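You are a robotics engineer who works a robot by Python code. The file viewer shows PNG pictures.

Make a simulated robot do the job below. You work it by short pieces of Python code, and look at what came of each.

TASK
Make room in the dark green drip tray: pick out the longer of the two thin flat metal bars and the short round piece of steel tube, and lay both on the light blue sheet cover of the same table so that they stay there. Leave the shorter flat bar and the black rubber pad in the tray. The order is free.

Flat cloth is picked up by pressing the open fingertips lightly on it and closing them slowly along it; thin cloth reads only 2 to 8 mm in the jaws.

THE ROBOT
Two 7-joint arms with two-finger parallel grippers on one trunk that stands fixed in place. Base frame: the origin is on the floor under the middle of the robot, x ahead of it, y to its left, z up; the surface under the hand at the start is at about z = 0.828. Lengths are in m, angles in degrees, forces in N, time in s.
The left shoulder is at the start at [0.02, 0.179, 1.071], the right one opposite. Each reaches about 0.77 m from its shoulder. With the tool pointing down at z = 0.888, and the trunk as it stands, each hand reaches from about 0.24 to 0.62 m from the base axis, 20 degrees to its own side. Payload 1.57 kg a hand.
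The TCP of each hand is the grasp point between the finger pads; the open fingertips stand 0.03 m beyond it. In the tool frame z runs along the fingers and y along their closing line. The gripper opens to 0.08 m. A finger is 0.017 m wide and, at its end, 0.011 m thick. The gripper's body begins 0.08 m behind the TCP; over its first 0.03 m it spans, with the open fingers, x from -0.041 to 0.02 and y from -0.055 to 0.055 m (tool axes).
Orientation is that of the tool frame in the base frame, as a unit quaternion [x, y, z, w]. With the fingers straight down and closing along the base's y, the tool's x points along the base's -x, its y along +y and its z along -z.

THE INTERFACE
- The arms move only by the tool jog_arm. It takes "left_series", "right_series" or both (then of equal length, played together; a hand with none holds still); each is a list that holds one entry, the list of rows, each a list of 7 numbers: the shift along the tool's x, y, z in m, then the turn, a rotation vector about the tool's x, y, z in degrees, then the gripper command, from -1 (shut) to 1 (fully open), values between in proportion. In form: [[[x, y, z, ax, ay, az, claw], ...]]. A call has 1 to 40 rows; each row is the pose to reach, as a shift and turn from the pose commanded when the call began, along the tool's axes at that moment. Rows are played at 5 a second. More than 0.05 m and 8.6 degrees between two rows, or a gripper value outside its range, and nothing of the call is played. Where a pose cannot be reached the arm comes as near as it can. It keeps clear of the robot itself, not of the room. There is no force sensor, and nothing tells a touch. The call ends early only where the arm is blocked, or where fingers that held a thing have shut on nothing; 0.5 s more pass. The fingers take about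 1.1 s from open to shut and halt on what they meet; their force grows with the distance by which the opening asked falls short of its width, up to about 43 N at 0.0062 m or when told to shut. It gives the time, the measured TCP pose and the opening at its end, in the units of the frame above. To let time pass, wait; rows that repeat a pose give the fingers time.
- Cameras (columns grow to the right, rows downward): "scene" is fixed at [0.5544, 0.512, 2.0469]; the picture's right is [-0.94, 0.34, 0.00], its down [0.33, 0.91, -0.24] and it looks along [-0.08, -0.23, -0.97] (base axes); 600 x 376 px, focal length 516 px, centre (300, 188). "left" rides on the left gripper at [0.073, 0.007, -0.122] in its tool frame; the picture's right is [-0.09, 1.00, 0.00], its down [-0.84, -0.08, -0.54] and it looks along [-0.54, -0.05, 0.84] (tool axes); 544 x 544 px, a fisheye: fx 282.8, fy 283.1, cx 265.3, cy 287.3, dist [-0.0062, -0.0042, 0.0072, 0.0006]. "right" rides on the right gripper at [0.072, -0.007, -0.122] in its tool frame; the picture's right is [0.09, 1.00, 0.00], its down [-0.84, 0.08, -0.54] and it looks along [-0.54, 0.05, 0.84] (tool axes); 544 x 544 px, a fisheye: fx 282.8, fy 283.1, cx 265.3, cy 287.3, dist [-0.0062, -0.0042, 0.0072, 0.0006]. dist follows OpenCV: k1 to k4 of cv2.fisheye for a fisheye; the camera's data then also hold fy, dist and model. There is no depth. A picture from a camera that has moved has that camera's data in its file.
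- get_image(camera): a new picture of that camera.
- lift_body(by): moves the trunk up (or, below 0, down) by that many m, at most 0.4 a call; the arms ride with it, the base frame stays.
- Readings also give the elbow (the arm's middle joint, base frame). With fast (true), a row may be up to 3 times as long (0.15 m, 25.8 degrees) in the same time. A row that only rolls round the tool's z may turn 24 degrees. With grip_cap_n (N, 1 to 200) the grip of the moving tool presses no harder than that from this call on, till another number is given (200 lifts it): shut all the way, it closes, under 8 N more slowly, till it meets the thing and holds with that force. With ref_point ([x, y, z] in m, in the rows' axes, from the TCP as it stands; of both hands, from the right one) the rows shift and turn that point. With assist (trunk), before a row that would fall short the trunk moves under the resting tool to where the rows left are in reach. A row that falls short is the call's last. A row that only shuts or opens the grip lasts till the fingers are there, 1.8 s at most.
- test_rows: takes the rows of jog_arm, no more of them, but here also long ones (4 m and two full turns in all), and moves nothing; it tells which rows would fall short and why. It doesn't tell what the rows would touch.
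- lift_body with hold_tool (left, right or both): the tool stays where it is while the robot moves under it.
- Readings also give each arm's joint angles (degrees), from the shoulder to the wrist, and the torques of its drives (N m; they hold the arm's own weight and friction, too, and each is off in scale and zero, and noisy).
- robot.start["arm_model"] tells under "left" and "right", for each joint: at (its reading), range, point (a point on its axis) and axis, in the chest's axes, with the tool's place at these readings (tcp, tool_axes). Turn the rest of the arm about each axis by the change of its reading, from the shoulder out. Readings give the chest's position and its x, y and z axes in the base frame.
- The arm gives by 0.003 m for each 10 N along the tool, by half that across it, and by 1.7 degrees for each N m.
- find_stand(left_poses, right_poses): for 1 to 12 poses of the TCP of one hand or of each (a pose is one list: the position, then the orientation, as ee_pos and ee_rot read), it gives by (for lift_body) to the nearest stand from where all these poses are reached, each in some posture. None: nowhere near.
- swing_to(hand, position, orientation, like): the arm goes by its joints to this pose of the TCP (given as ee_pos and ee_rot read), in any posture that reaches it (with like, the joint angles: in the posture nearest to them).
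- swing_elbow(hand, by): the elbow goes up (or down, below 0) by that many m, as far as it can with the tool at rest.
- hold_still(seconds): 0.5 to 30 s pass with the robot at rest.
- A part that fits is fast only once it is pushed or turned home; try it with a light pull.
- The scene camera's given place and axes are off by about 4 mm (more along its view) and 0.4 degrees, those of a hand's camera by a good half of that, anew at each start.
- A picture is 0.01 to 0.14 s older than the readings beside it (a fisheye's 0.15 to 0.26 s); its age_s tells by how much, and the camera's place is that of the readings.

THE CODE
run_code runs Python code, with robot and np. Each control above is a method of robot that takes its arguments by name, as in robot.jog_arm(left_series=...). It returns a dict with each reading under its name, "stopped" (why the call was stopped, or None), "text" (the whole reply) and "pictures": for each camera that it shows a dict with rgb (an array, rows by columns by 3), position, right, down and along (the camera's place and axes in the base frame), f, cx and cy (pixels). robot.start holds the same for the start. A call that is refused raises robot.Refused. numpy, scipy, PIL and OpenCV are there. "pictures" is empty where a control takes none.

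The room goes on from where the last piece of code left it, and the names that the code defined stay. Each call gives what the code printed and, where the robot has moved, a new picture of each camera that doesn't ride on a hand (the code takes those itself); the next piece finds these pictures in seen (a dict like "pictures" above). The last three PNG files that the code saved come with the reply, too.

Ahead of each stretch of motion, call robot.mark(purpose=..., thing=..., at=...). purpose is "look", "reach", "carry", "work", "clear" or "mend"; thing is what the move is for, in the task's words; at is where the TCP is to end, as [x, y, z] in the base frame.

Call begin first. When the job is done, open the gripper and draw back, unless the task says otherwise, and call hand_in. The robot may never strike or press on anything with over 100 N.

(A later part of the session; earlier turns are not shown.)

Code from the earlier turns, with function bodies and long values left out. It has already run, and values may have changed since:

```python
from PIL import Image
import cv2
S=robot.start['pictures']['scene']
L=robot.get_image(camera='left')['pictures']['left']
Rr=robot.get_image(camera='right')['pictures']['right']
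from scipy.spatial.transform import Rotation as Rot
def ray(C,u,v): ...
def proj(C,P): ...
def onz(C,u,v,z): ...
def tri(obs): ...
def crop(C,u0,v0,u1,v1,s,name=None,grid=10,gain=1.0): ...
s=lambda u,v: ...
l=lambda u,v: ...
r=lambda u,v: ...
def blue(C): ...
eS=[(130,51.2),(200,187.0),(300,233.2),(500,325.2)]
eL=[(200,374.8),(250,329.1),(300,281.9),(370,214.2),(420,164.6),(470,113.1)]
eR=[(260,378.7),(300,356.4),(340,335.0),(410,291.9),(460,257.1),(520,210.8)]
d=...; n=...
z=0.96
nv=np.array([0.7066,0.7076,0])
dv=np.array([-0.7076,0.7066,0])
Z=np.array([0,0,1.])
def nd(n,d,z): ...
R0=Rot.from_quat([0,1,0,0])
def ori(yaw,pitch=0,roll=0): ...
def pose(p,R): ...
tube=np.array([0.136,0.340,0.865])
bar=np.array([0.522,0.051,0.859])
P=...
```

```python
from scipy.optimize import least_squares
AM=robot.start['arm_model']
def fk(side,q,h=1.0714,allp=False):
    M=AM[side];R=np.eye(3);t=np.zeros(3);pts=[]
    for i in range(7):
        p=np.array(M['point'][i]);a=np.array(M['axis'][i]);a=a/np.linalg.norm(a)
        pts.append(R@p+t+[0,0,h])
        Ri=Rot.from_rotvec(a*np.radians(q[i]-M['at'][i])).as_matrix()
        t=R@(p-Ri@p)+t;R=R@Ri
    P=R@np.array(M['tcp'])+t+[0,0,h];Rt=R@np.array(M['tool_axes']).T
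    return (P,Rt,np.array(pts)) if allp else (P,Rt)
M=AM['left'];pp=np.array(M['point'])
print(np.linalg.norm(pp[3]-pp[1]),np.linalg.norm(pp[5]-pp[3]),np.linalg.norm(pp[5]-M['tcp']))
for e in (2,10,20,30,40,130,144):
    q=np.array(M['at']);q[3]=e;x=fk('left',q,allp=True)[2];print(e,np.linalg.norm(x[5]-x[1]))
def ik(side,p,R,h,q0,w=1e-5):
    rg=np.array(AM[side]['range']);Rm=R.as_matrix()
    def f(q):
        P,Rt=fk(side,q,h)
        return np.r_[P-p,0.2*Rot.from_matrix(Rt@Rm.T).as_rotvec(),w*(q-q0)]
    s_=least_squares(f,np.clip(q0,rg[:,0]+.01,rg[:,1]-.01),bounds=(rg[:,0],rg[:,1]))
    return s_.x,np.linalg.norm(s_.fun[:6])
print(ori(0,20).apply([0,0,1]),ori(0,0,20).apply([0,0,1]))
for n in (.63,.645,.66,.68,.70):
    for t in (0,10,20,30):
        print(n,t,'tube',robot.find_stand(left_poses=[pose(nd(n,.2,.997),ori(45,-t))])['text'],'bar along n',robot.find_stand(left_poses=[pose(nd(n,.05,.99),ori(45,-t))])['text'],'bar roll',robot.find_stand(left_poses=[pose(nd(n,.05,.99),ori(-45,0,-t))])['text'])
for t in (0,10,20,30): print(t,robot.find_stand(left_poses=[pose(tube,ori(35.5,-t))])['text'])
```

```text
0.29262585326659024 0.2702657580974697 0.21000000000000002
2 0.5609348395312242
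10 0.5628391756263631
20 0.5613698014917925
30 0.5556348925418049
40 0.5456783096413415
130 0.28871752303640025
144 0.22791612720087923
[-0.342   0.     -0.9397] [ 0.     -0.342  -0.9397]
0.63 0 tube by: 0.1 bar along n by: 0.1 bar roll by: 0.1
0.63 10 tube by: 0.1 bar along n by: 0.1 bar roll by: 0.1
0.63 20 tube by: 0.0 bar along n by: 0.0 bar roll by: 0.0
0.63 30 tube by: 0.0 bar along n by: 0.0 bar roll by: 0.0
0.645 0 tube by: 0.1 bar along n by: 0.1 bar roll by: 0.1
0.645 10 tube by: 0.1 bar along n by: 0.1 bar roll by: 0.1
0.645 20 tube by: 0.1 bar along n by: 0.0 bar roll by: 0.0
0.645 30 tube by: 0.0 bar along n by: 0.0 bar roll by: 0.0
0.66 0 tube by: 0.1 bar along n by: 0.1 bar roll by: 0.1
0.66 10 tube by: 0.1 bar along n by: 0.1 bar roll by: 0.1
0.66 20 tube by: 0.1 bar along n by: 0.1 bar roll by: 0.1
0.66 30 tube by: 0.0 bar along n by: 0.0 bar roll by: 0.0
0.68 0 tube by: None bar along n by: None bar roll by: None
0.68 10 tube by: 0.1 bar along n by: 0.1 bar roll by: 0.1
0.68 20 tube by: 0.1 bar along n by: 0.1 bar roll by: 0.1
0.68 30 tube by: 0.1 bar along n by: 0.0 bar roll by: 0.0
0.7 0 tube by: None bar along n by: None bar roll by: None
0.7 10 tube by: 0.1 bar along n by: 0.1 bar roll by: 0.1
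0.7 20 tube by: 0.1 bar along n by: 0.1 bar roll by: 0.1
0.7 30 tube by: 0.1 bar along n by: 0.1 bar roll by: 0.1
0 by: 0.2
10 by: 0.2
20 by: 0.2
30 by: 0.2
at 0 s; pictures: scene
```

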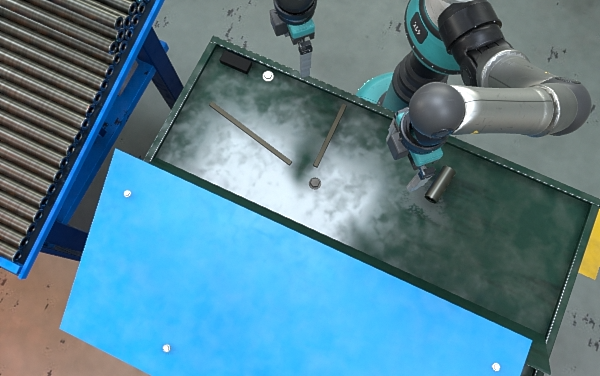

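```python
from scipy.spatial.transform import Slerp
from scipy.interpolate import PchipInterpolator, CubicSpline
st=dict(robot.start)
def cur(): return np.array(st['left_ee_pos']),Rot.from_quat(st['left_ee_rot'])
def rows_of(W,base=None):
    p0,Rb=base or cur()
    return [[float(x) for x in np.r_[Rb.inv().apply(p-p0),(Rb.inv()*R).as_rotvec(degrees=True),np.clip(c,-1,1)]] for p,R,c in W]
def test(W,dz=0): return robot.test_rows(left_series=[rows_of([(np.array(p)-dz*Z,R,c) for p,R,c in W])])['text']
for dz in (.08,.1,.12):
  for n in (.655,.665,.675,.69):
    W=[(bar+[-.01,0.01,.07],ori(-58),0),(bar,ori(-58),0),(bar+[0,0,.04],ori(-58),0),(np.array([.47,.2,1.02]),ori(-52),0),(nd(n,.05,1.03),ori(-45),0),(nd(n,.05,.99),ori(-45),0)]
    print(dz,n,test(W,dz))
for dz in (.18,.2,.22):
  for t in (10,15,20):
    W=[(tube+[.05,0.04,.07],ori(35.5,-t),0),(tube,ori(35.5,-t),0),(tube+[0.01,0.01,.03],ori(35.5,-t),0),(nd(.5,.2,1.03),ori(40,-t),0),(nd(.69,.27,1.03),ori(45,-t),0),(nd(.69,.27,.997),ori(45,-t),0)]
    print(dz,t,test(W,dz))
```

```text
0.08 0.655 left hand would fall short: row 1, 2, 3, 4 (row 1: joint 1, 2 at its end (1 is at the shoulder); short by 0.133 m and 15.0 degrees; another posture of the arm reaches the last pose; with assist the robot looks for a place from which the rows are in reach)
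0.08 0.665 left hand would fall short: row 1, 2, 3, 4 (row 1: joint 1, 2 at its end (1 is at the shoulder); short by 0.133 m and 15.0 degrees; another posture of the arm reaches the last pose; with assist the robot looks for a place from which the rows are in reach)
0.08 0.675 left hand would fall short: row 1, 2, 3, 4 (row 1: joint 1, 2 at its end (1 is at the shoulder); short by 0.133 m and 15.0 degrees; another posture of the arm reaches the last pose; with assist the robot looks for a place from which the rows are in reach)
0.08 0.69 left hand would fall short: row 1, 2, 3, 4 (row 1: joint 1, 2 at its end (1 is at the shoulder); short by 0.133 m and 15.0 degrees; another posture of the arm reaches the last pose; with assist the robot looks for a place from which the rows are in reach)
0.1 0.655 left hand would fall short: row 1, 2, 3, 4 (row 1: joint 1, 2 at its end (1 is at the shoulder); short by 0.138 m and 16.0 degrees; another posture of the arm reaches the last pose; with assist the robot looks for a place from which the rows are in reach)
0.1 0.665 left hand would fall short: row 1, 2, 3, 4 (row 1: joint 1, 2 at its end (1 is at the shoulder); short by 0.138 m and 16.0 degrees; another posture of the arm reaches the last pose; with assist the robot looks for a place from which the rows are in reach)
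0.1 0.675 left hand would fall short: row 1, 2, 3, 4 (row 1: joint 1, 2 at its end (1 is at the shoulder); short by 0.138 m and 16.0 degrees; another posture of the arm reaches the last pose; with assist the robot looks for a place from which the rows are in reach)
0.1 0.69 left hand would fall short: row 1, 2, 3, 4 (row 1: joint 1, 2 at its end (1 is at the shoulder); short by 0.138 m and 16.0 degrees; another posture of the arm reaches the last pose; with assist the robot looks for a place from which the rows are in reach)
0.12 0.655 left hand would fall short: row 1, 2, 3, 4 (row 1: joint 1, 2 at its end (1 is at the shoulder); short by 0.144 m and 16.0 degrees; another posture of the arm reaches the last pose; with assist the robot looks for a place from which the rows are in reach)
0.12 0.665 left hand would fall short: row 1, 2, 3, 4 (row 1: joint 1, 2 at its end (1 is at the shoulder); short by 0.144 m and 16.0 degrees; another posture of the arm reaches the last pose; with assist the robot looks for a place from which the rows are in reach)
0.12 0.675 left hand would fall short: row 1, 2, 3, 4 (row 1: joint 1, 2 at its end (1 is at the shoulder); short by 0.144 m and 16.0 degrees; another posture of the arm reaches the last pose; with assist the robot looks for a place from which the rows are in reach)
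0.12 0.69 left hand would fall short: row 1, 2, 3, 4 (row 1: joint 1, 2 at its end (1 is at the shoulder); short by 0.144 m and 16.0 degrees; another posture of the arm reaches the last pose; with assist the robot looks for a place from which the rows are in reach)
0.18 10 every row is in reach
0.18 15 left hand would fall short: row 1, 3 (row 1: joint 4 at its end (1 is at the shoulder); short by 0.098 m and 8.0 degrees; another posture of the arm reaches the last pose; with assist the robot looks for a place from which the rows are in reach)
0.18 20 left hand would fall short: row 1, 2, 3, 4 (row 1: joint 4 at its end (1 is at the shoulder); short by 0.145 m and 12.0 degrees; another posture of the arm reaches the last pose; with assist the robot looks for a place from which the rows are in reach)
0.2 10 every row is in reach
0.2 15 every row is in reach
0.2 20 left hand would fall short: row 1, 2, 3, 4 (row 1: joint 4 at its end (1 is at the shoulder); short by 0.159 m and 13.0 degrees; another posture of the arm reaches the last pose; with assist the robot looks for a place from which the rows are in reach)
0.22 10 every row is in reach
0.22 15 every row is in reach
0.22 20 left hand would fall short: row 1, 2, 3, 4 (row 1: joint 4 at its end (1 is at the shoulder); short by 0.167 m and 13.0 degrees; another posture of the arm reaches the last pose; with assist the robot looks for a place from which the rows are in reach)
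at 0 s; pictures: scene
```

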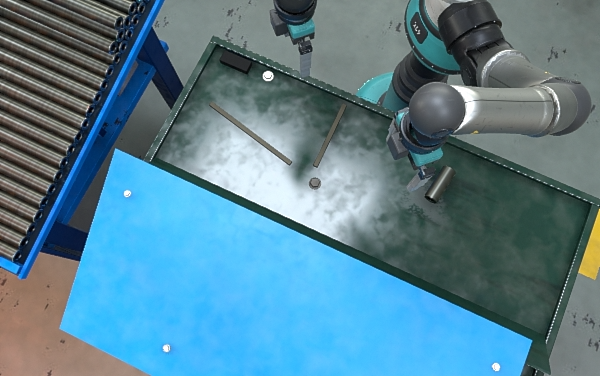

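```python
rng=np.random.default_rng(0)
rg=np.array(AM['left']['range'])
def fam(p,R,h,N=40):
    out=[]
    for i in range(N):
        q,e=ik('left',p,R,h,rng.uniform(rg[:,0],rg[:,1]))
        if e<1e-3: out.append(np.r_[q,fk('left',q,h,True)[2][3]])
    out=np.array(out)
    return out[np.argsort(out[:,-1])] if len(out) else out
for k,(p,R,h) in {'tube pre':(tube+[.02,.015,.06],ori(35.5,-10),1.2714),'tube':(tube,ori(35.5,-10),1.2714),'tube pl':(nd(.68,.22,.997),ori(45,-10),1.2714),'bar':(bar,ori(-58),1.1714),'bar pl':(nd(.67,.03,.99),ori(-45),1.1714)}.items():
    print(k)
    for x in fam(p,R,h,24): print('  ',np.round(x[:7]).astype(int),np.round(x[7:],3))
for n,d in ((.68,.22),(.69,.22),(.70,.22),(.69,.25)):
  t=10
  W=[(tube+[.02,0.015,.06],ori(35.5,-t),0),(tube,ori(35.5,-t),0),(tube+[0.01,0.01,.03],ori(35.5,-t),0),(nd(.5,.2,1.03),ori(40,-t),0),(nd(n,d,1.03),ori(45,-t),0),(nd(n,d,.997),ori(45,-t),0),(nd(n-.01,d,1.06),ori(45,-t),0),(nd(n-.01,d,1.16),ori(45,-t),0)]
  W+=[(p+.1*Z,R,c) for p,R,c in [(nd(.5,-.05,1.04),ori(-10),0),(bar+[-.01,0.01,.07],ori(-58),0),(bar,ori(-58),0),(bar+[0,0,.04],ori(-58),0),(np.array([.47,.2,1.02]),ori(-52),0),(nd(.67,.02,1.03),ori(-45),0),(nd(.67,.02,.99),ori(-45),0)]]
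  print(n,d,test(W,.2))
```

```text
tube pre
   [ -24    4   44  143   22 -115    8] [-0.08   0.22   0.999]
   [ -24    4   44  143   22 -115    8] [-0.08   0.22   0.999]
   [ -37   18   38  143   33 -106   27] [-0.123  0.287  1.04 ]
   [  78  112 -122  143   44  -59   80] [-0.066  0.459  1.274]
   [  75  111 -120  143 -136   58  -99] [-0.063  0.46   1.278]
   [  68  110 -115  143   43  -56   84] [-0.053  0.462  1.288]
   [  42  108  -94  143 -140   50  -88] [-0.022  0.465  1.316]
   [  37  108  -90  143 -140   49  -86] [-0.016  0.465  1.32 ]
   [105  11 139 143 137  54  48] [0.298 0.253 1.324]
   [ 32 108 -86 143  39 -48  95] [-0.011  0.465  1.324]
   [ 23 108 -78 143  38 -46  98] [0.    0.465 1.332]
   [110  16 141 143 140  50  41] [0.286 0.278 1.343]
   [111  18 142 143 141  48  38] [0.282 0.286 1.348]
   [ 113   20  143  143  -37  -46 -145] [0.275 0.297 1.355]
   [ 170   67  127  143 -152   39  -65] [0.054 0.455 1.362]
   [ -54  144  -35  143  -22  -36 -172] [0.218 0.363 1.384]
   [ 126   36  145  143  -22  -36 -172] [0.218 0.363 1.385]
   [129  40 145 143 164  34  -1] [0.2   0.378 1.388]
   [132  43 145 143 -11 -33 172] [0.185 0.39  1.39 ]
tube
   [ 58 -22 122 137 152  87  89] [0.248 0.092 1.11 ]
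   [-66  54  20 137  32 -67  67] [-0.12   0.419  1.18 ]
   [ 78  -5 140 137 148  73  65] [0.301 0.173 1.19 ]
   [  87    7  147  137  -31  -64 -130] [0.305 0.231 1.232]
   [ 87   7 147 137 149  64  50] [0.305 0.231 1.232]
   [  87  103 -147  137   26  -53   95] [-0.033  0.466  1.25 ]
   [  74  100 -136  137 -156   51  -80] [-0.016  0.469  1.26 ]
   [  53   98 -117  137 -158   50  -75] [0.002 0.471 1.269]
   [  41   97 -107  137   22  -49  107] [0.008 0.472 1.272]
   [  35   97 -101  137   21  -49  108] [0.012 0.472 1.274]
   [ 10  97 -77 137  20 -48 112] [0.025 0.472 1.279]
   [  8  97 -75 137  19 -48 112] [0.026 0.472 1.28 ]
   [  -3   97  -65  137 -161   47  -66] [0.033 0.471 1.282]
   [ -5  97 -63 137  18 -47 114] [0.034 0.471 1.283]
   [170  82 121 137  18 -47 115] [0.037 0.471 1.284]
   [170  82 121 137  18 -47 115] [0.037 0.471 1.284]
   [ -26  100  -45  137 -164   46  -60] [0.051 0.47  1.289]
tube pl
   [  32   49   33   57   16 -102   -4] [0.136 0.408 1.131]
   [  31   50   32   57   18 -101   -3] [0.132 0.411 1.132]
   [ 26  55  23  57  32 -98   3] [0.113 0.425 1.143]
   [ 24  59  18  57  39 -96   7] [0.102 0.433 1.152]
   [ 61  31  71  57 -44 -94 -34] [0.23  0.353 1.164]
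   [ 21  64  10  57  49 -92  11] [0.091 0.443 1.166]
   [ 81  29  96  57 102  77 137] [0.258 0.345 1.232]
   [ 86  30 102  57  94  72 136] [0.258 0.348 1.25 ]
   [ 76  84 -89  57  93 -68  19] [0.077 0.466 1.257]
   [  95   84 -112   57   97  -66   19] [0.08  0.466 1.266]
   [ 94  32 111  57  82  65 136] [0.254 0.354 1.276]
   [-61  99  36  57 105 -62  18] [0.086 0.464 1.281]
   [ 121   80 -147   57  -74   61 -162] [0.087 0.464 1.284]
   [-55 101  26  57 109 -60  17] [0.089 0.463 1.289]
   [-48 105  11  57 119 -55  14] [0.1   0.459 1.305]
   [-66 137 -43  57  37  47 149] [0.212 0.391 1.334]
   [ 120   48  146   57 -164  -44  -21] [0.189 0.407 1.343]
   [ -60  132  -34   57 -164  -44  -21] [0.189 0.407 1.343]
   [121  49 147  57  15  43 160] [0.187 0.408 1.343]
bar
   [  53  -21   12   52  -22 -104  -54] [0.256 0.081 1.03 ]
   [ 54 -23  17  52 152 103 124] [0.255 0.073 1.033]
   [ 54 -23  17  52 152 103 124] [0.255 0.073 1.033]
   [ 54 -23  17  52 152 103 124] [0.255 0.073 1.033]
   [  71   10  -72   52 -114   90  161] [0.298 0.201 1.083]
   [  71   10  -74   52 -112   89  162] [0.299 0.203 1.086]
   [ 79  11 -91  52 -97  81 164] [0.306 0.207 1.115]
   [ 82  11 -98  52  90 -78 -16] [0.308 0.205 1.127]
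   [  87   10 -109   52  -80   72  164] [0.311 0.201 1.146]
   [  88    9 -111   52  -78   72  163] [0.311 0.2   1.149]
   [  90    8 -117   52  107  -69  -17] [0.312 0.196 1.158]
bar pl
   [  72   24   38   47  -32 -114  -94] [0.273 0.313 1.112]
   [  66   46  -15   47   34 -114  -68] [0.223 0.382 1.113]
   [  68   48  -21   47   40 -112  -66] [0.218 0.388 1.118]
   [  71   52  -34   47   52 -109  -62] [0.21  0.397 1.129]
   [  72   53  -38   47   55 -108  -61] [0.208 0.4   1.133]
   [ 83  16  67  47 112 103  76] [0.293 0.283 1.15 ]
   [ 88  14  78  47 100  98  75] [0.296 0.277 1.168]
   [ 107   57 -118   47  106  -86  -58] [0.196 0.41  1.21 ]
   [102  15 108  47  67  83  76] [0.29 0.28 1.22]
   [-60 133  19  47 139 -74 -65] [0.211 0.386 1.252]
   [-58 140   1  47 -22  70 108] [0.224 0.366 1.266]
   [117  26 147  47  20  70  91] [0.258 0.32  1.267]
0.68 0.22 left hand would fall short: row 1, 2, 3 (row 1: joint 4 at its end (1 is at the shoulder); short by 0.172 m and 12.0 degrees; another posture of the arm reaches the last pose; with assist the robot looks for a place from which the rows are in reach)
0.69 0.22 left hand would fall short: row 1, 2, 3 (row 1: joint 4 at its end (1 is at the shoulder); short by 0.172 m and 12.0 degrees; another posture of the arm reaches the last pose; with assist the robot looks for a place from which the rows are in reach)
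0.7 0.22 left hand would fall short: row 1, 2, 3 (row 1: joint 4 at its end (1 is at the shoulder); short by 0.172 m and 12.0 degrees; another posture of the arm reaches the last pose; with assist the robot looks for a place from which the rows are in reach)
0.69 0.25 left hand would fall short: row 1, 2, 3 (row 1: joint 4 at its end (1 is at the shoulder); short by 0.172 m and 12.0 degrees; another posture of the arm reaches the last pose; with assist the robot looks for a place from which the rows are in reach)
at 0 s; pictures: scene
```

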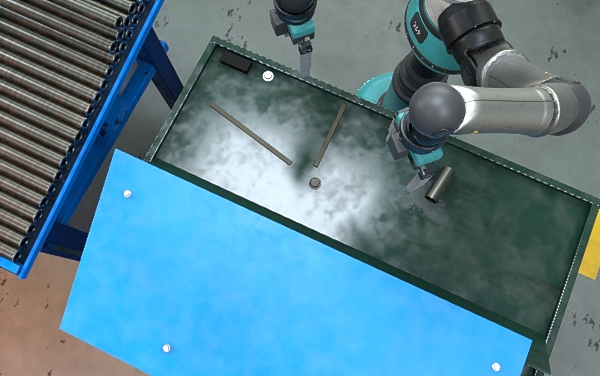

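```python
ta=np.array([np.cos(np.radians(35.5)),np.sin(np.radians(35.5)),0])
for H in (.2,.23,.25):
 for t in (8,12):
  for n,d in ((.68,.22),(.70,.22)):
   W=[(tube+ta*.05+.06*Z,ori(35.5,-t),0),(tube+ta*.01+.025*Z,ori(35.5,-t),0),(tube,ori(35.5,-t),0),(tube+ta*.02+.035*Z,ori(35.5,-t),0),(nd(.5,.2,1.03),ori(40,-t),0),(nd(n,d,1.03),ori(45,-t),0),(nd(n,d,.997),ori(45,-t),0),(nd(n-.01,d,1.06),ori(45,-t),0),(nd(n-.01,d,1.16),ori(45,-t),0)]
   W+=[(p+(H-.1)*Z,R,c) for p,R,c in [(nd(.5,-.05,1.04),ori(-10),0),(bar+[-.01,0.01,.07],ori(-58),0),(bar,ori(-58),0),(bar+[0,0,.04],ori(-58),0),(np.array([.47,.2,1.02]),ori(-52),0),(nd(.67,.02,1.03),ori(-45),0),(nd(.67,.02,.99),ori(-45),0)]]
   print(H,t,n,d,test(W,H))
```

```text
0.2 8 0.68 0.22 every row is in reach
0.2 8 0.7 0.22 every row is in reach
0.2 12 0.68 0.22 every row is in reach
0.2 12 0.7 0.22 every row is in reach
0.23 8 0.68 0.22 every row is in reach
0.23 8 0.7 0.22 every row is in reach
0.23 12 0.68 0.22 every row is in reach
0.23 12 0.7 0.22 every row is in reach
0.25 8 0.68 0.22 every row is in reach
0.25 8 0.7 0.22 every row is in reach
0.25 12 0.68 0.22 every row is in reach
0.25 12 0.7 0.22 every row is in reach
at 0 s; pictures: scene
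```

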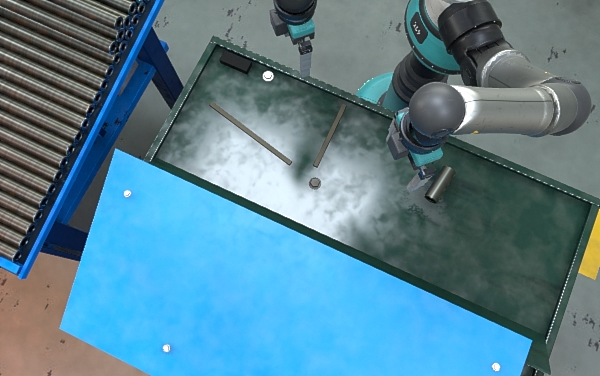

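```python
for H in (.14,.16,.17,.18,.2):
 for t in (0,4,8):
  for n,d in ((.68,.22),):
   W=[(tube+ta*.06+.06*Z,ori(35.5,-t),0),(tube+ta*.015+.025*Z,ori(35.5,-t),0),(tube,ori(35.5,-t),0),(tube+ta*.025+.035*Z,ori(35.5,-t),0),(nd(.5,.2,1.03),ori(40,-t),0),(nd(n,d,1.03),ori(45,-t),0),(nd(n,d,.997),ori(45,-t),0),(nd(n-.01,d,1.06),ori(45,-t),0)]
   W+=[(p,R,c) for p,R,c in [(nd(.5,-.05,1.04),ori(-10),0),(bar+[-.01,0.01,.07],ori(-58),0),(bar,ori(-58),0),(bar+[0,0,.04],ori(-58),0),(np.array([.47,.2,1.02]),ori(-52),0),(nd(.67,.02,1.03),ori(-45),0),(nd(.67,.02,.99),ori(-45),0)]]
   print(H,t,n,d,test(W,H))
```

```text
0.14 0 0.68 0.22 every row is in reach
0.14 4 0.68 0.22 every row is in reach
0.14 8 0.68 0.22 left hand would fall short: row 2, 3, 4 (row 2: joint 4 at its end (1 is at the shoulder); short by 0.029 m and 0.0 degrees; another posture of the arm reaches the last pose; with assist the robot looks for a place from which the rows are in reach)
0.16 0 0.68 0.22 every row is in reach
0.16 4 0.68 0.22 every row is in reach
0.16 8 0.68 0.22 every row is in reach
0.17 0 0.68 0.22 every row is in reach
0.17 4 0.68 0.22 every row is in reach
0.17 8 0.68 0.22 every row is in reach
0.18 0 0.68 0.22 every row is in reach
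0.18 4 0.68 0.22 every row is in reach
0.18 8 0.68 0.22 every row is in reach
0.2 0 0.68 0.22 every row is in reach
0.2 4 0.68 0.22 every row is in reach
0.2 8 0.68 0.22 every row is in reach
at 0 s; pictures: scene
```

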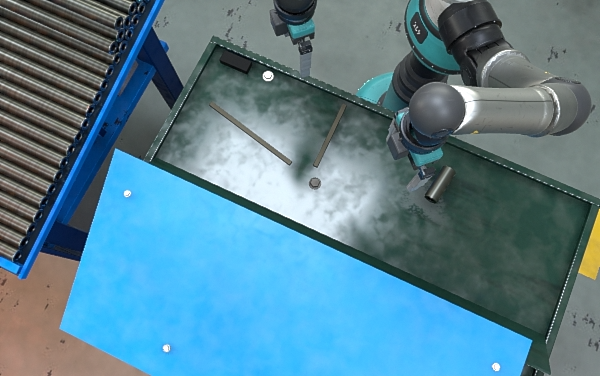

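```python
def upd(res):
    st.update({k:v for k,v in res.items() if k.startswith(('left','right','chest','clock'))})
    print('stopped:',res['stopped'],'| t',st['clock'],'| pos',st['left_ee_pos'],'| ypr',(Rot.from_quat(st['left_ee_rot'])*R0.inv()).as_euler('ZYX',degrees=True).round(2),'| open',st['left_opening'],'\n  q',st['left_joint angles'],'tq',st['left_joint torques'],'elbow',st['left_elbow'],'chest',st['chest position'],'right',st['right_ee_pos'])
    return res
def claw(w): return w/0.04-1
def path(W,c0,step=.04,ang=7.5,nmin=3,start=None):
    """smooth path through waypoints (p,R,claw), eased at both ends"""
    p0,Rb=start or cur()
    Ps=np.array([p0]+[w[0] for w in W]);Rs=[Rb]+[w[1] for w in W];Cs=np.array([c0]+[w[2] for w in W])
    rv=np.array([(Rb.inv()*R).as_rotvec(degrees=True) for R in Rs])
    seg=np.maximum(np.linalg.norm(np.diff(Ps,axis=0),axis=1)/step,np.linalg.norm(np.diff(rv,axis=0),axis=1)/ang)
    u=np.r_[0,np.cumsum(np.maximum(seg,1e-3))]
    f=PchipInterpolator(u,np.c_[Ps,rv,Cs])
    uu=np.linspace(0,u[-1],600);X=f(uu)
    ds=np.maximum(np.linalg.norm(np.diff(X[:,:3],axis=0),axis=1)/step,np.linalg.norm(np.diff(X[:,3:6],axis=0),axis=1)/ang)+1e-9
    ss=np.r_[0,np.cumsum(ds)]
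    N=nmin
    while True:
        i=np.arange(N);v=np.minimum(1,np.minimum((i+.7)/2.7,(N-i-.4)/3.3))
        if v.sum()>=ss[-1]: break
        N+=1
    Y=f(np.interp(np.cumsum(v)/v.sum()*ss[-1],ss,uu))
    return [(y[:3],Rb*Rot.from_rotvec(y[3:6],degrees=True),y[6]) for y in Y]
def go(Wp,**k): return upd(robot.jog_arm(left_series=[rows_of(Wp)],**k))
def pic(cam,name=None):
    C=robot.get_image(camera=cam)['pictures'][cam]
    if name:
        k=3 if cam=='scene' else 2
        Image.fromarray(C['rgb']).resize((C['rgb'].shape[1]*k,C['rgb'].shape[0]*k),Image.LANCZOS).save(name)
    return C
robot.mark(purpose='reach',thing='short round piece of steel tube',at=[0.136,0.340,0.865])
upd(robot.lift_body(by=0.16,hold_tool='left'))
Wp=path([(np.array([.235,.37,1.06]),ori(22,-2),1),(tube+ta*.05+.065*Z,ori(35.5,-4),claw(.066))],1)
print(len(Wp),test(Wp))
R1=pic('right','r.png')
```

```text
stopped: None | t 2.9 | pos [0.3045, 0.3319, 1.2232] | ypr [ 0.   -0.11  0.  ] | open 0.0803 
  q [-1.3, 123.6, 17.7, 106.4, 126.7, -93.9, 23.5] tq [5.42, 8.43, 5.35, -3.16, 0.09, -0.05, 0.02] elbow [0.0507, 0.4148, 1.4005] chest [0.0, 0.0004, 1.2306] right [0.3979, 0.0529, 1.345]
11 every row is in reach
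at 3 s; pictures: scene, r.png
```

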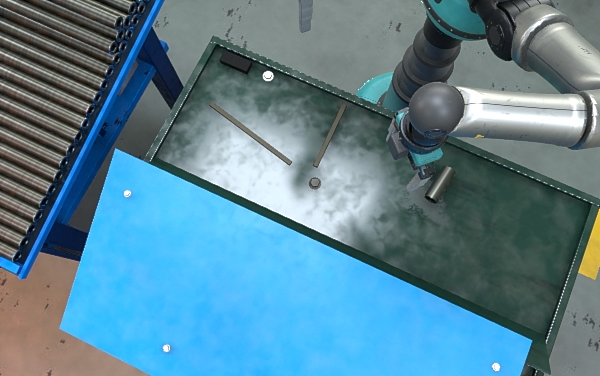

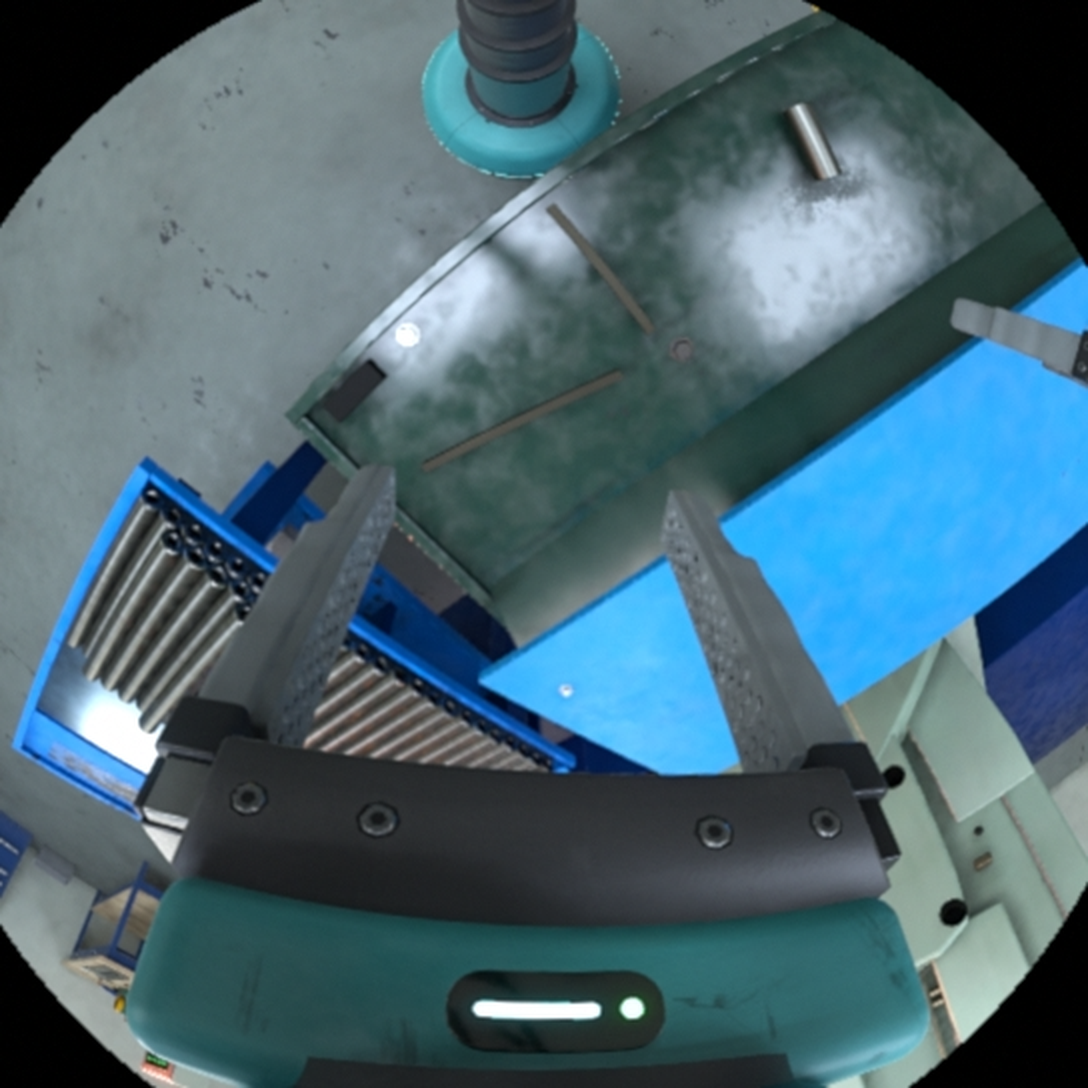

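```python
r1=lambda u,v:(R1,(u+.5)/2-.5,(v+.5)/2-.5)
print(tri([s(346,445),r1(479,682)]),tri([s(382,580),r1(566,690)]))
L0b=pic('left')
go(Wp)
L1=pic('left','l.png')
print(proj(L1,[.136,.340,.845]))
u,v=proj(L1,[.136,.340,.845]).astype(int)
crop(L1,u-60,max(v-85,0),u+60,v+85,6,'a.png')
```

```text
(array([0.8173, 0.0297, 0.9556]), array([0.0017, 0.0017])) (array([0.8193, 0.1389, 0.9574]), array([0.0016, 0.0016]))
stopped: None | t 5.5 | pos [0.1762, 0.3692, 0.9314] | ypr [35.68 -3.95 -0.07] | open 0.066 
  q [25.8, 114.4, -66.5, 139.1, 70.3, -47.5, 74.8] tq [1.06, 8.53, 3.9, -0.13, -0.11, 0.11, 0.03] elbow [-0.0122, 0.4552, 1.3235] chest [0.0, 0.0002, 1.2311] right [0.3977, 0.0527, 1.3454]
[255.2045 149.1865]
at 5 s; pictures: scene, l.png, a.png
```

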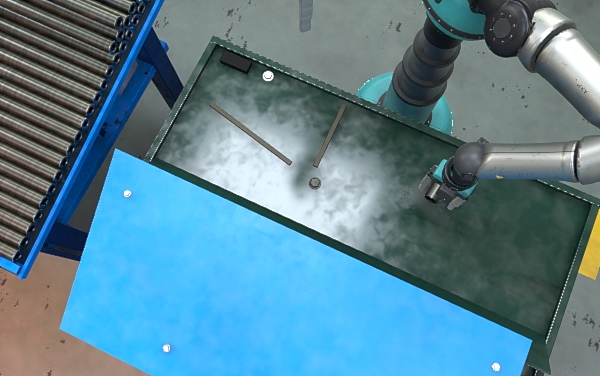

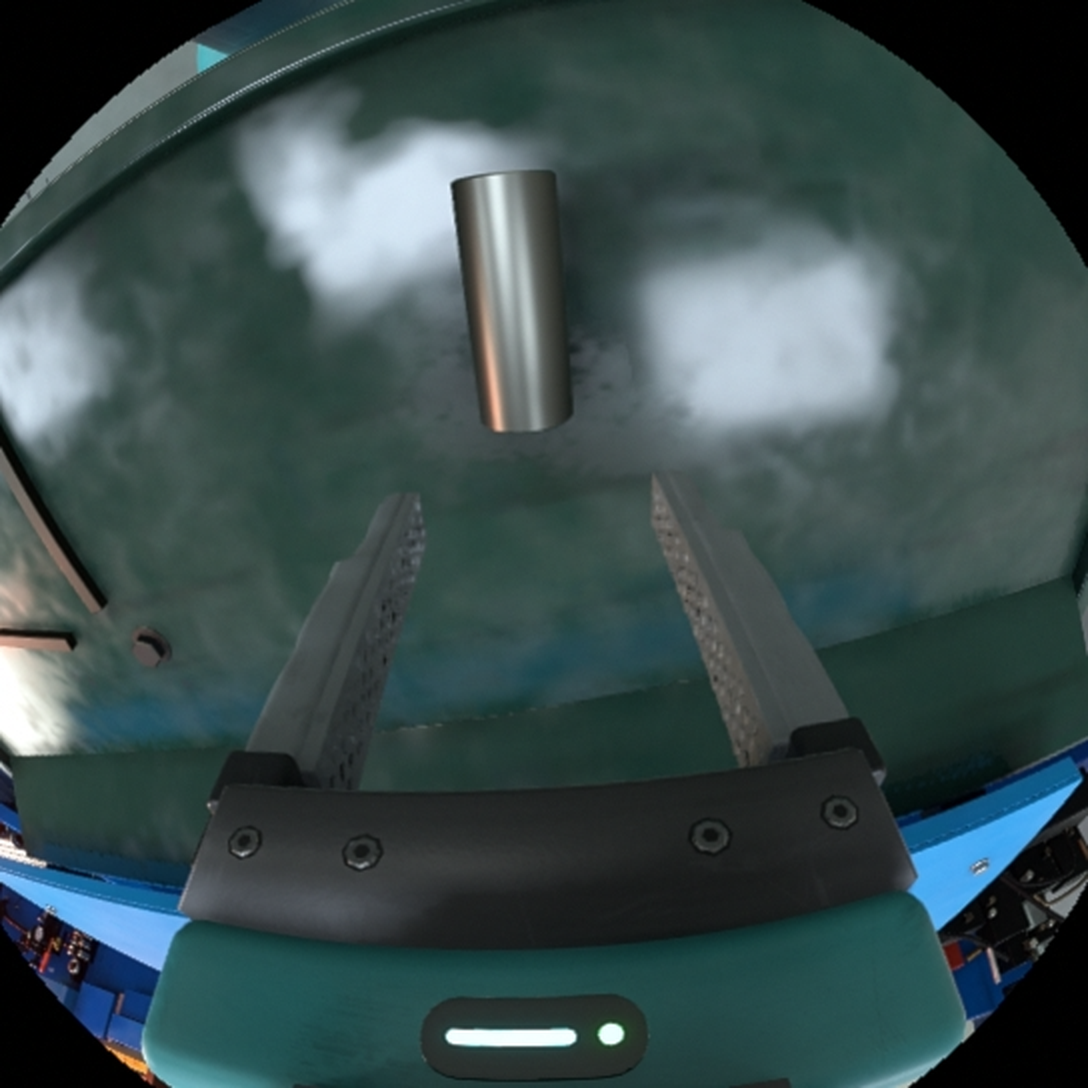

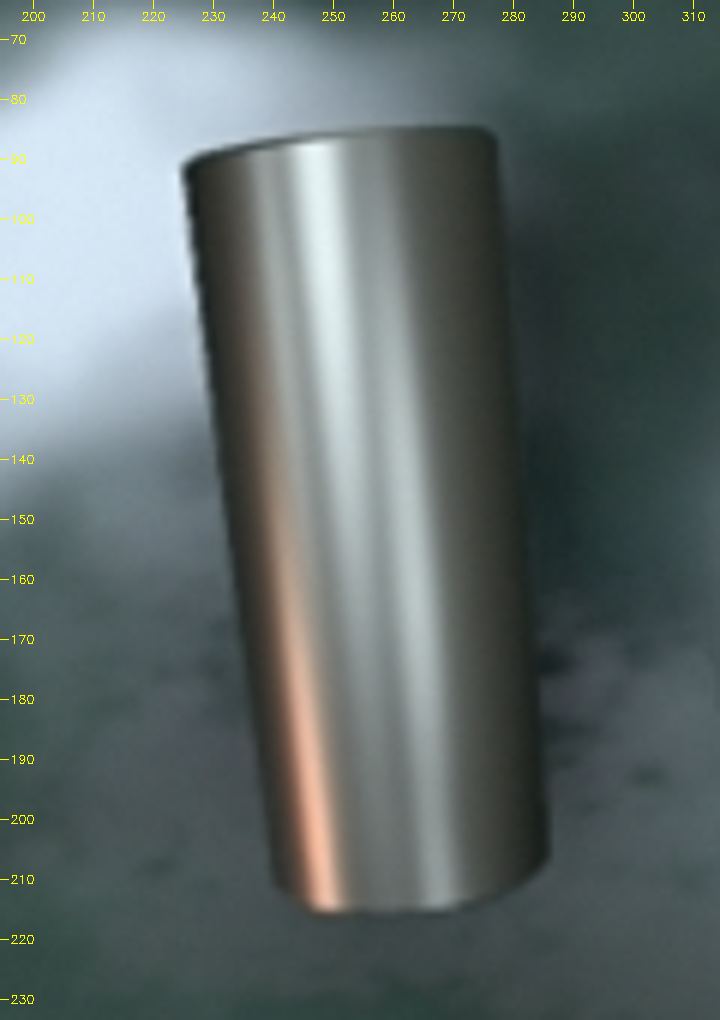

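```python
q=np.array([onz(L1,*p,.8458) for p in [(224.5,91),(277.7,85.5),(239.7,210.5),(286.3,206)]]);print(q,q.mean(0),np.linalg.norm(q[0]-q[1]),np.linalg.norm(q[2]-q[3]));a=q[2]+q[3]-q[0]-q[1];print(np.linalg.norm(a)/2,np.degrees(np.arctan2(a[1],a[0])))
l1=lambda u,v:(L1,(u+.5)/2-.5,(v+.5)/2-.5)
print(tri([l(1013,275),l1(980,866)]),tri([l(998,167),l1(1081,768)]),tri([l(436,455),l1(149,650)]))
ims=[crop(L1,470,370,544,444,8),crop(L1,20,280,94,354,8,gain=1.5)]
ims2=[crop(L,470,74,544,148,8),crop(L,165,195,239,269,8)]
Image.fromarray(np.vstack([np.hstack(ims),np.hstack(ims2)])).save('a.png')
ims=[crop(L1,170,230,244,304,8,gain=1.5),crop(L1,300,220,374,294,8,gain=1.5)]
ims2=[crop(L,170,230,244,304,8,gain=1.5),crop(L,310,220,384,294,8,gain=1.5)]
Image.fromarray(np.vstack([np.hstack(ims),np.hstack(ims2)])).save('b.png')
p,R=cur()
for y in (-.033,.033):
    print([proj(L1,p+R.apply([x,y,.03])) for x in (.0085,0,-.0085)])
```

```text
[[0.109  0.3007 0.8458]
 [0.0883 0.3296 0.8458]
 [0.1829 0.3532 0.8458]
 [0.1618 0.3818 0.8458]] [0.1355 0.3413 0.8458] 0.0355549905618824 0.03551082620533633
0.09037837151826209 35.385439852655104
(array([0.221 , 0.7444, 0.9597]), array([0.0014, 0.0014])) (array([0.1282, 0.7311, 0.949 ]), array([0.0021, 0.0021])) (array([0.4162, 0.2313, 0.8352]), array([0.0001, 0.0001]))
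[array([205.5336, 243.1187]), array([208.0937, 255.8129]), array([210.6179, 267.9932])]
[array([317.1026, 233.6506]), array([317.2289, 246.8127]), array([317.2781, 259.4365])]
at 5 s; pictures: a.png, b.png
```

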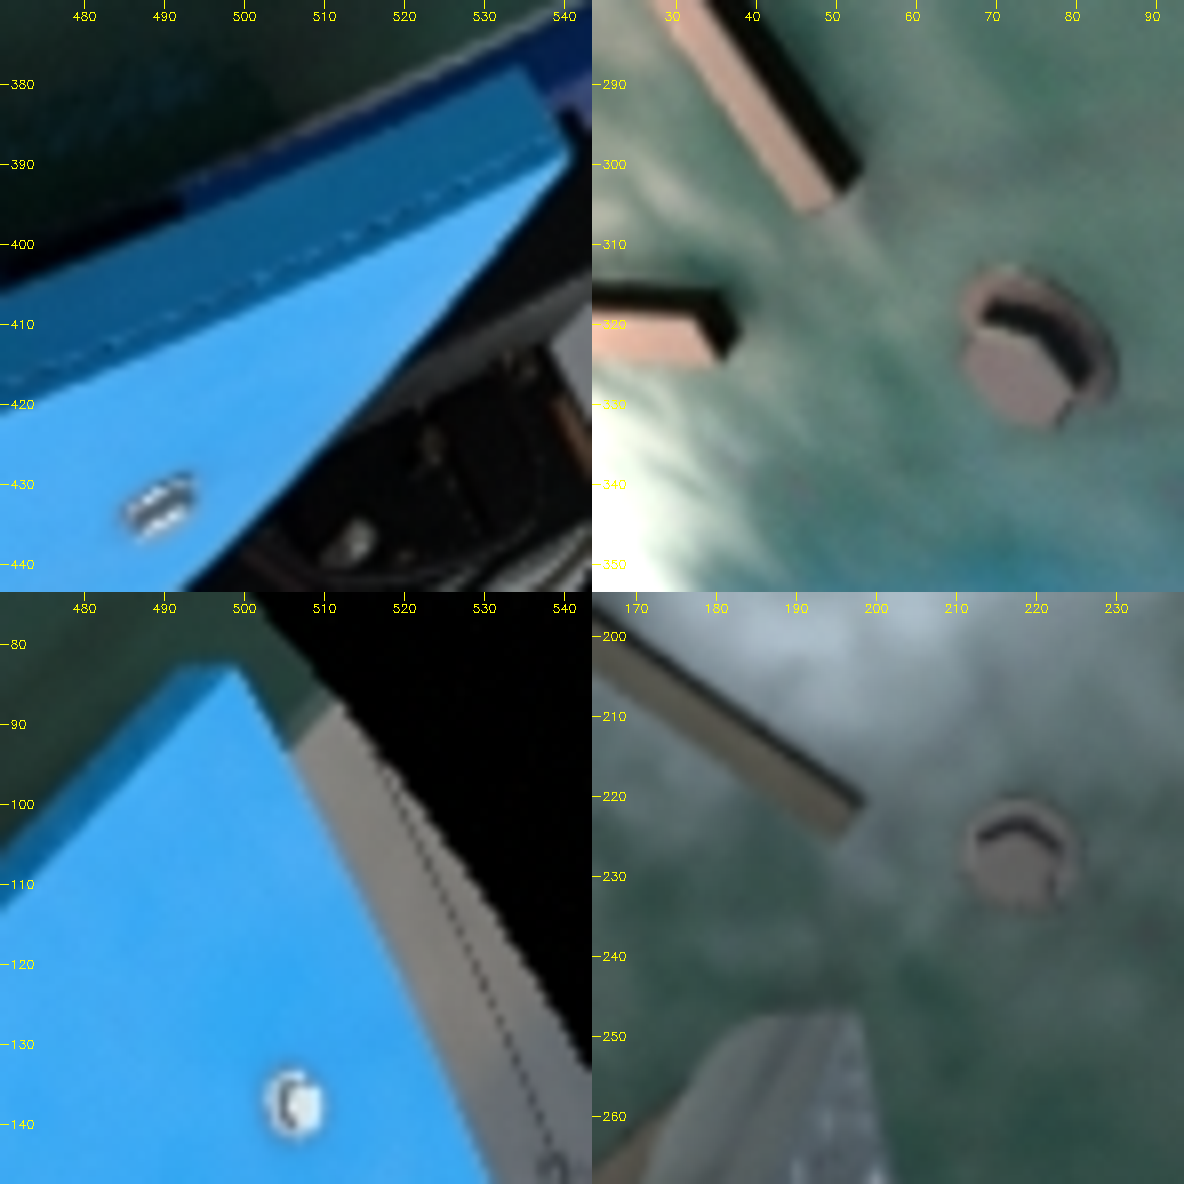

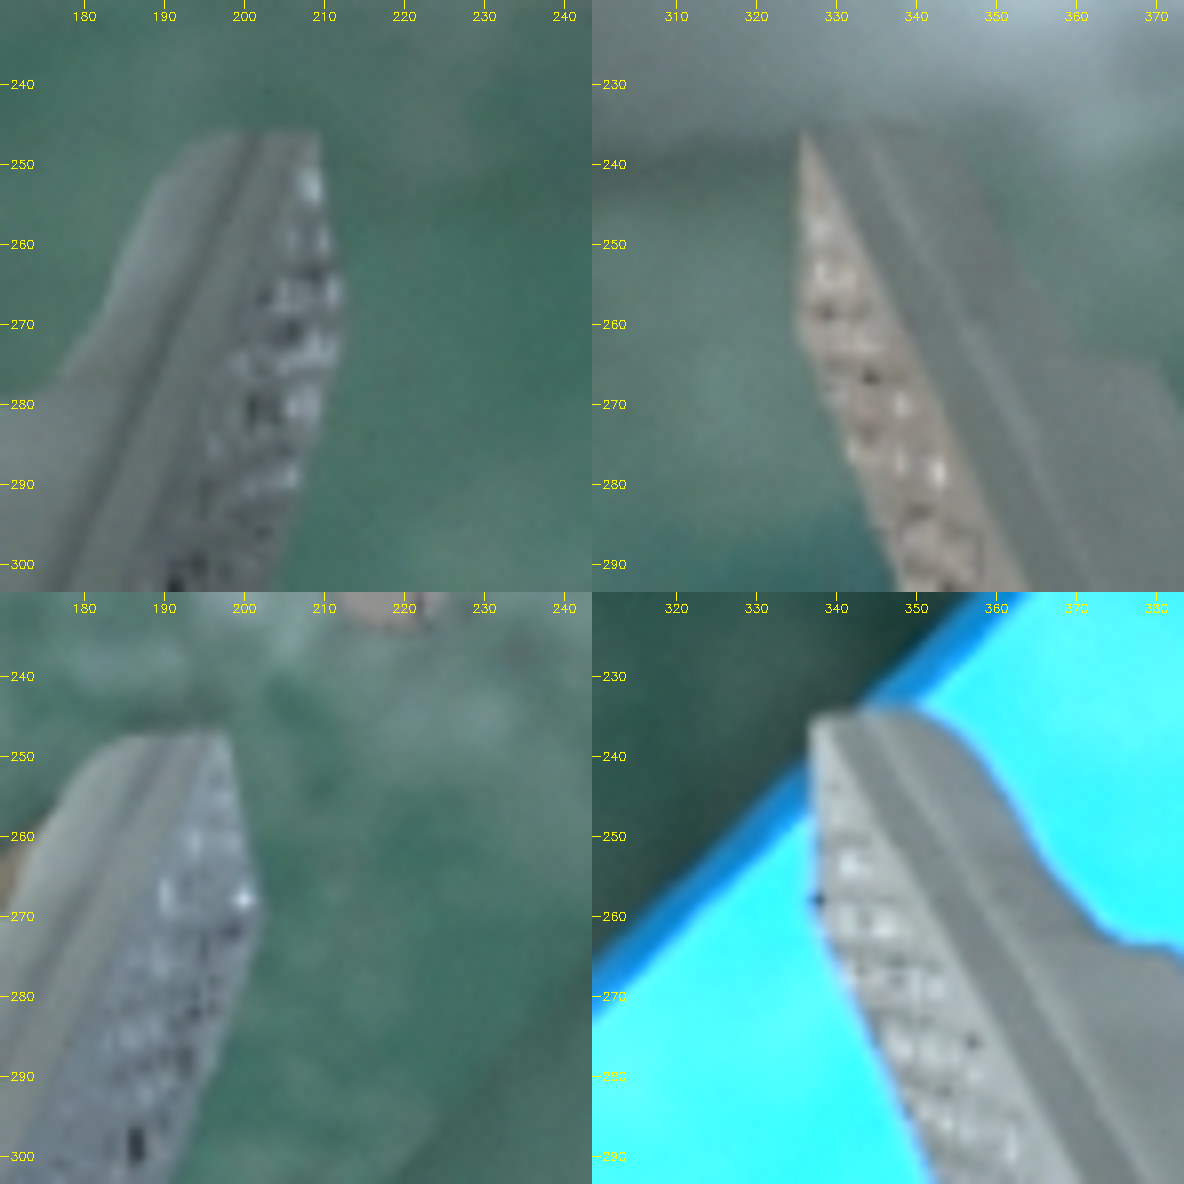

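```python
tube=np.array([.1362,.3385,.8645]);Rt=ori(35.4,-4)
Wp=path([(tube+ta*.013+.028*Z,Rt,claw(.06)),(tube,Rt,claw(.058))],claw(.066),step=.025)
Wp+=[(tube,Rt,-1)]
t_=test(Wp);print(len(Wp),t_)
if 'every' in t_:
    go(Wp,grip_cap_n=30)
    L2=pic('left','l.png')
```

```text
8 every row is in reach
stopped: None | t 8.8 | pos [0.1349, 0.3391, 0.8655] | ypr [35.31 -3.95 -0.06] | open 0.0351 
  q [22.5, 104.7, -80.4, 140.9, 41.9, -45.9, 94.7] tq [1.18, 8.58, 3.0, 1.43, -0.05, -0.02, 0.09] elbow [0.0054, 0.4674, 1.2795] chest [0.0, 0.0003, 1.2311] right [0.3977, 0.0528, 1.3454]
at 9 s; pictures: scene, l.png
```

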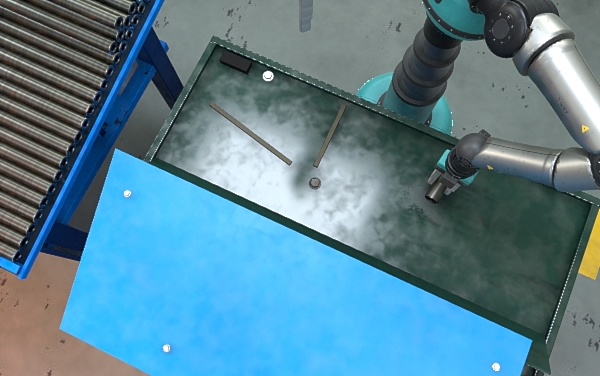

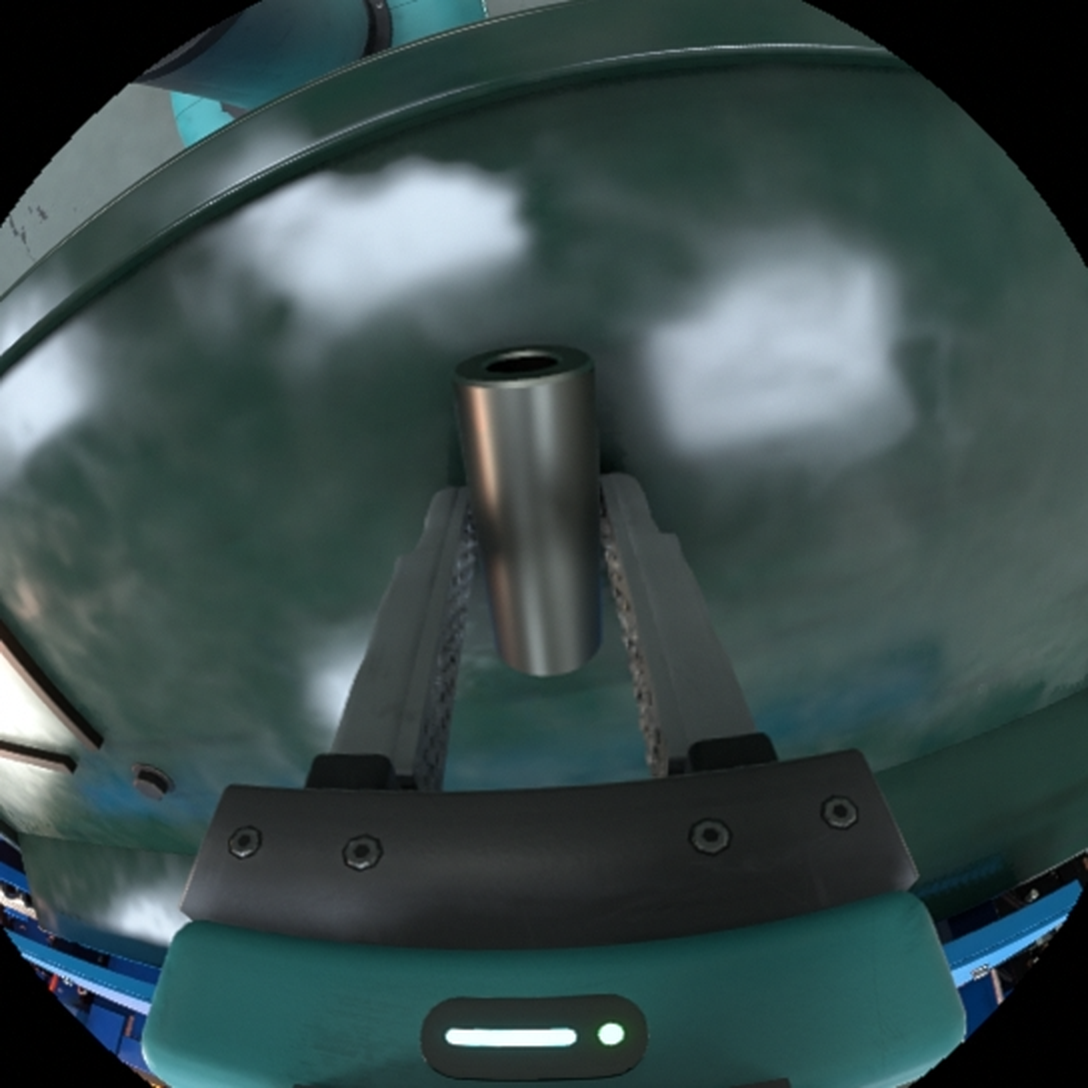

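```python
ztube0=st['left_ee_pos'][2];tq0=st['left_joint torques']
def tiles(items,name,h=14,sc=12,cols=4):
    ims=[]
    for lab,C,P in items:
        u,v=np.round(proj(C,P)).astype(int);Hh,Ww=C['rgb'].shape[:2]
        u=int(np.clip(u,h,Ww-h));v=int(np.clip(v,h,Hh-h))
        a=crop(C,u-h,v-h,u+h,v+h,sc,grid=5);cv2.putText(a,lab+' %d,%d'%(u-h,v-h),(60,2*h*sc-8),0,.55,(255,0,255),2);ims.append(a)
    while len(ims)%cols: ims.append(ims[0]*0)
    Image.fromarray(np.vstack([np.hstack(ims[i:i+cols]) for i in range(0,len(ims),cols)])).save(name)
b3=[.221,.743,.96];b1=[.819,.139,.958];db=[.416,.23,.834];c3=[.131,.72,.957];c1=[.817,.03,.956];lB=[.453,.161,.833];sB=[.401,.191,.833];wb=[.4288,-.0788,.834];lA=[.59,-.057,.834]
tiles([('b3 S',S,b3),('b3 L',L,b3),('b3 L1',L1,b3),('b3 L2',L2,b3),('b1 S',S,b1),('b1 R1',R1,b1),('b1 L1',L1,b1),('b1 L2',L2,b1),('c3 S',S,c3),('c1 S',S,c1),('c1 R1',R1,c1),('c3 L1',L1,c3)],'a.png')
tiles([('db S',S,db),('db L',L,db),('db L1',L1,db),('db L2',L2,db),('db Rr',Rr,db),('db R1',R1,db),('lB L1',L1,lB),('lB L2',L2,lB),('wb S',S,wb),('wb L',L,wb),('wb Rr',Rr,wb),('wb R1',R1,wb)],'b.png')
Image.fromarray(np.vstack([np.hstack([crop(L2,0,430,100,530,6),crop(L2,444,430,544,530,6)]),np.hstack([crop(L1,0,400,100,500,6),crop(L1,444,370,544,470,6)])])).save('c.png')
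```

```text
at 9 s; pictures: a.png, b.png, c.png
```

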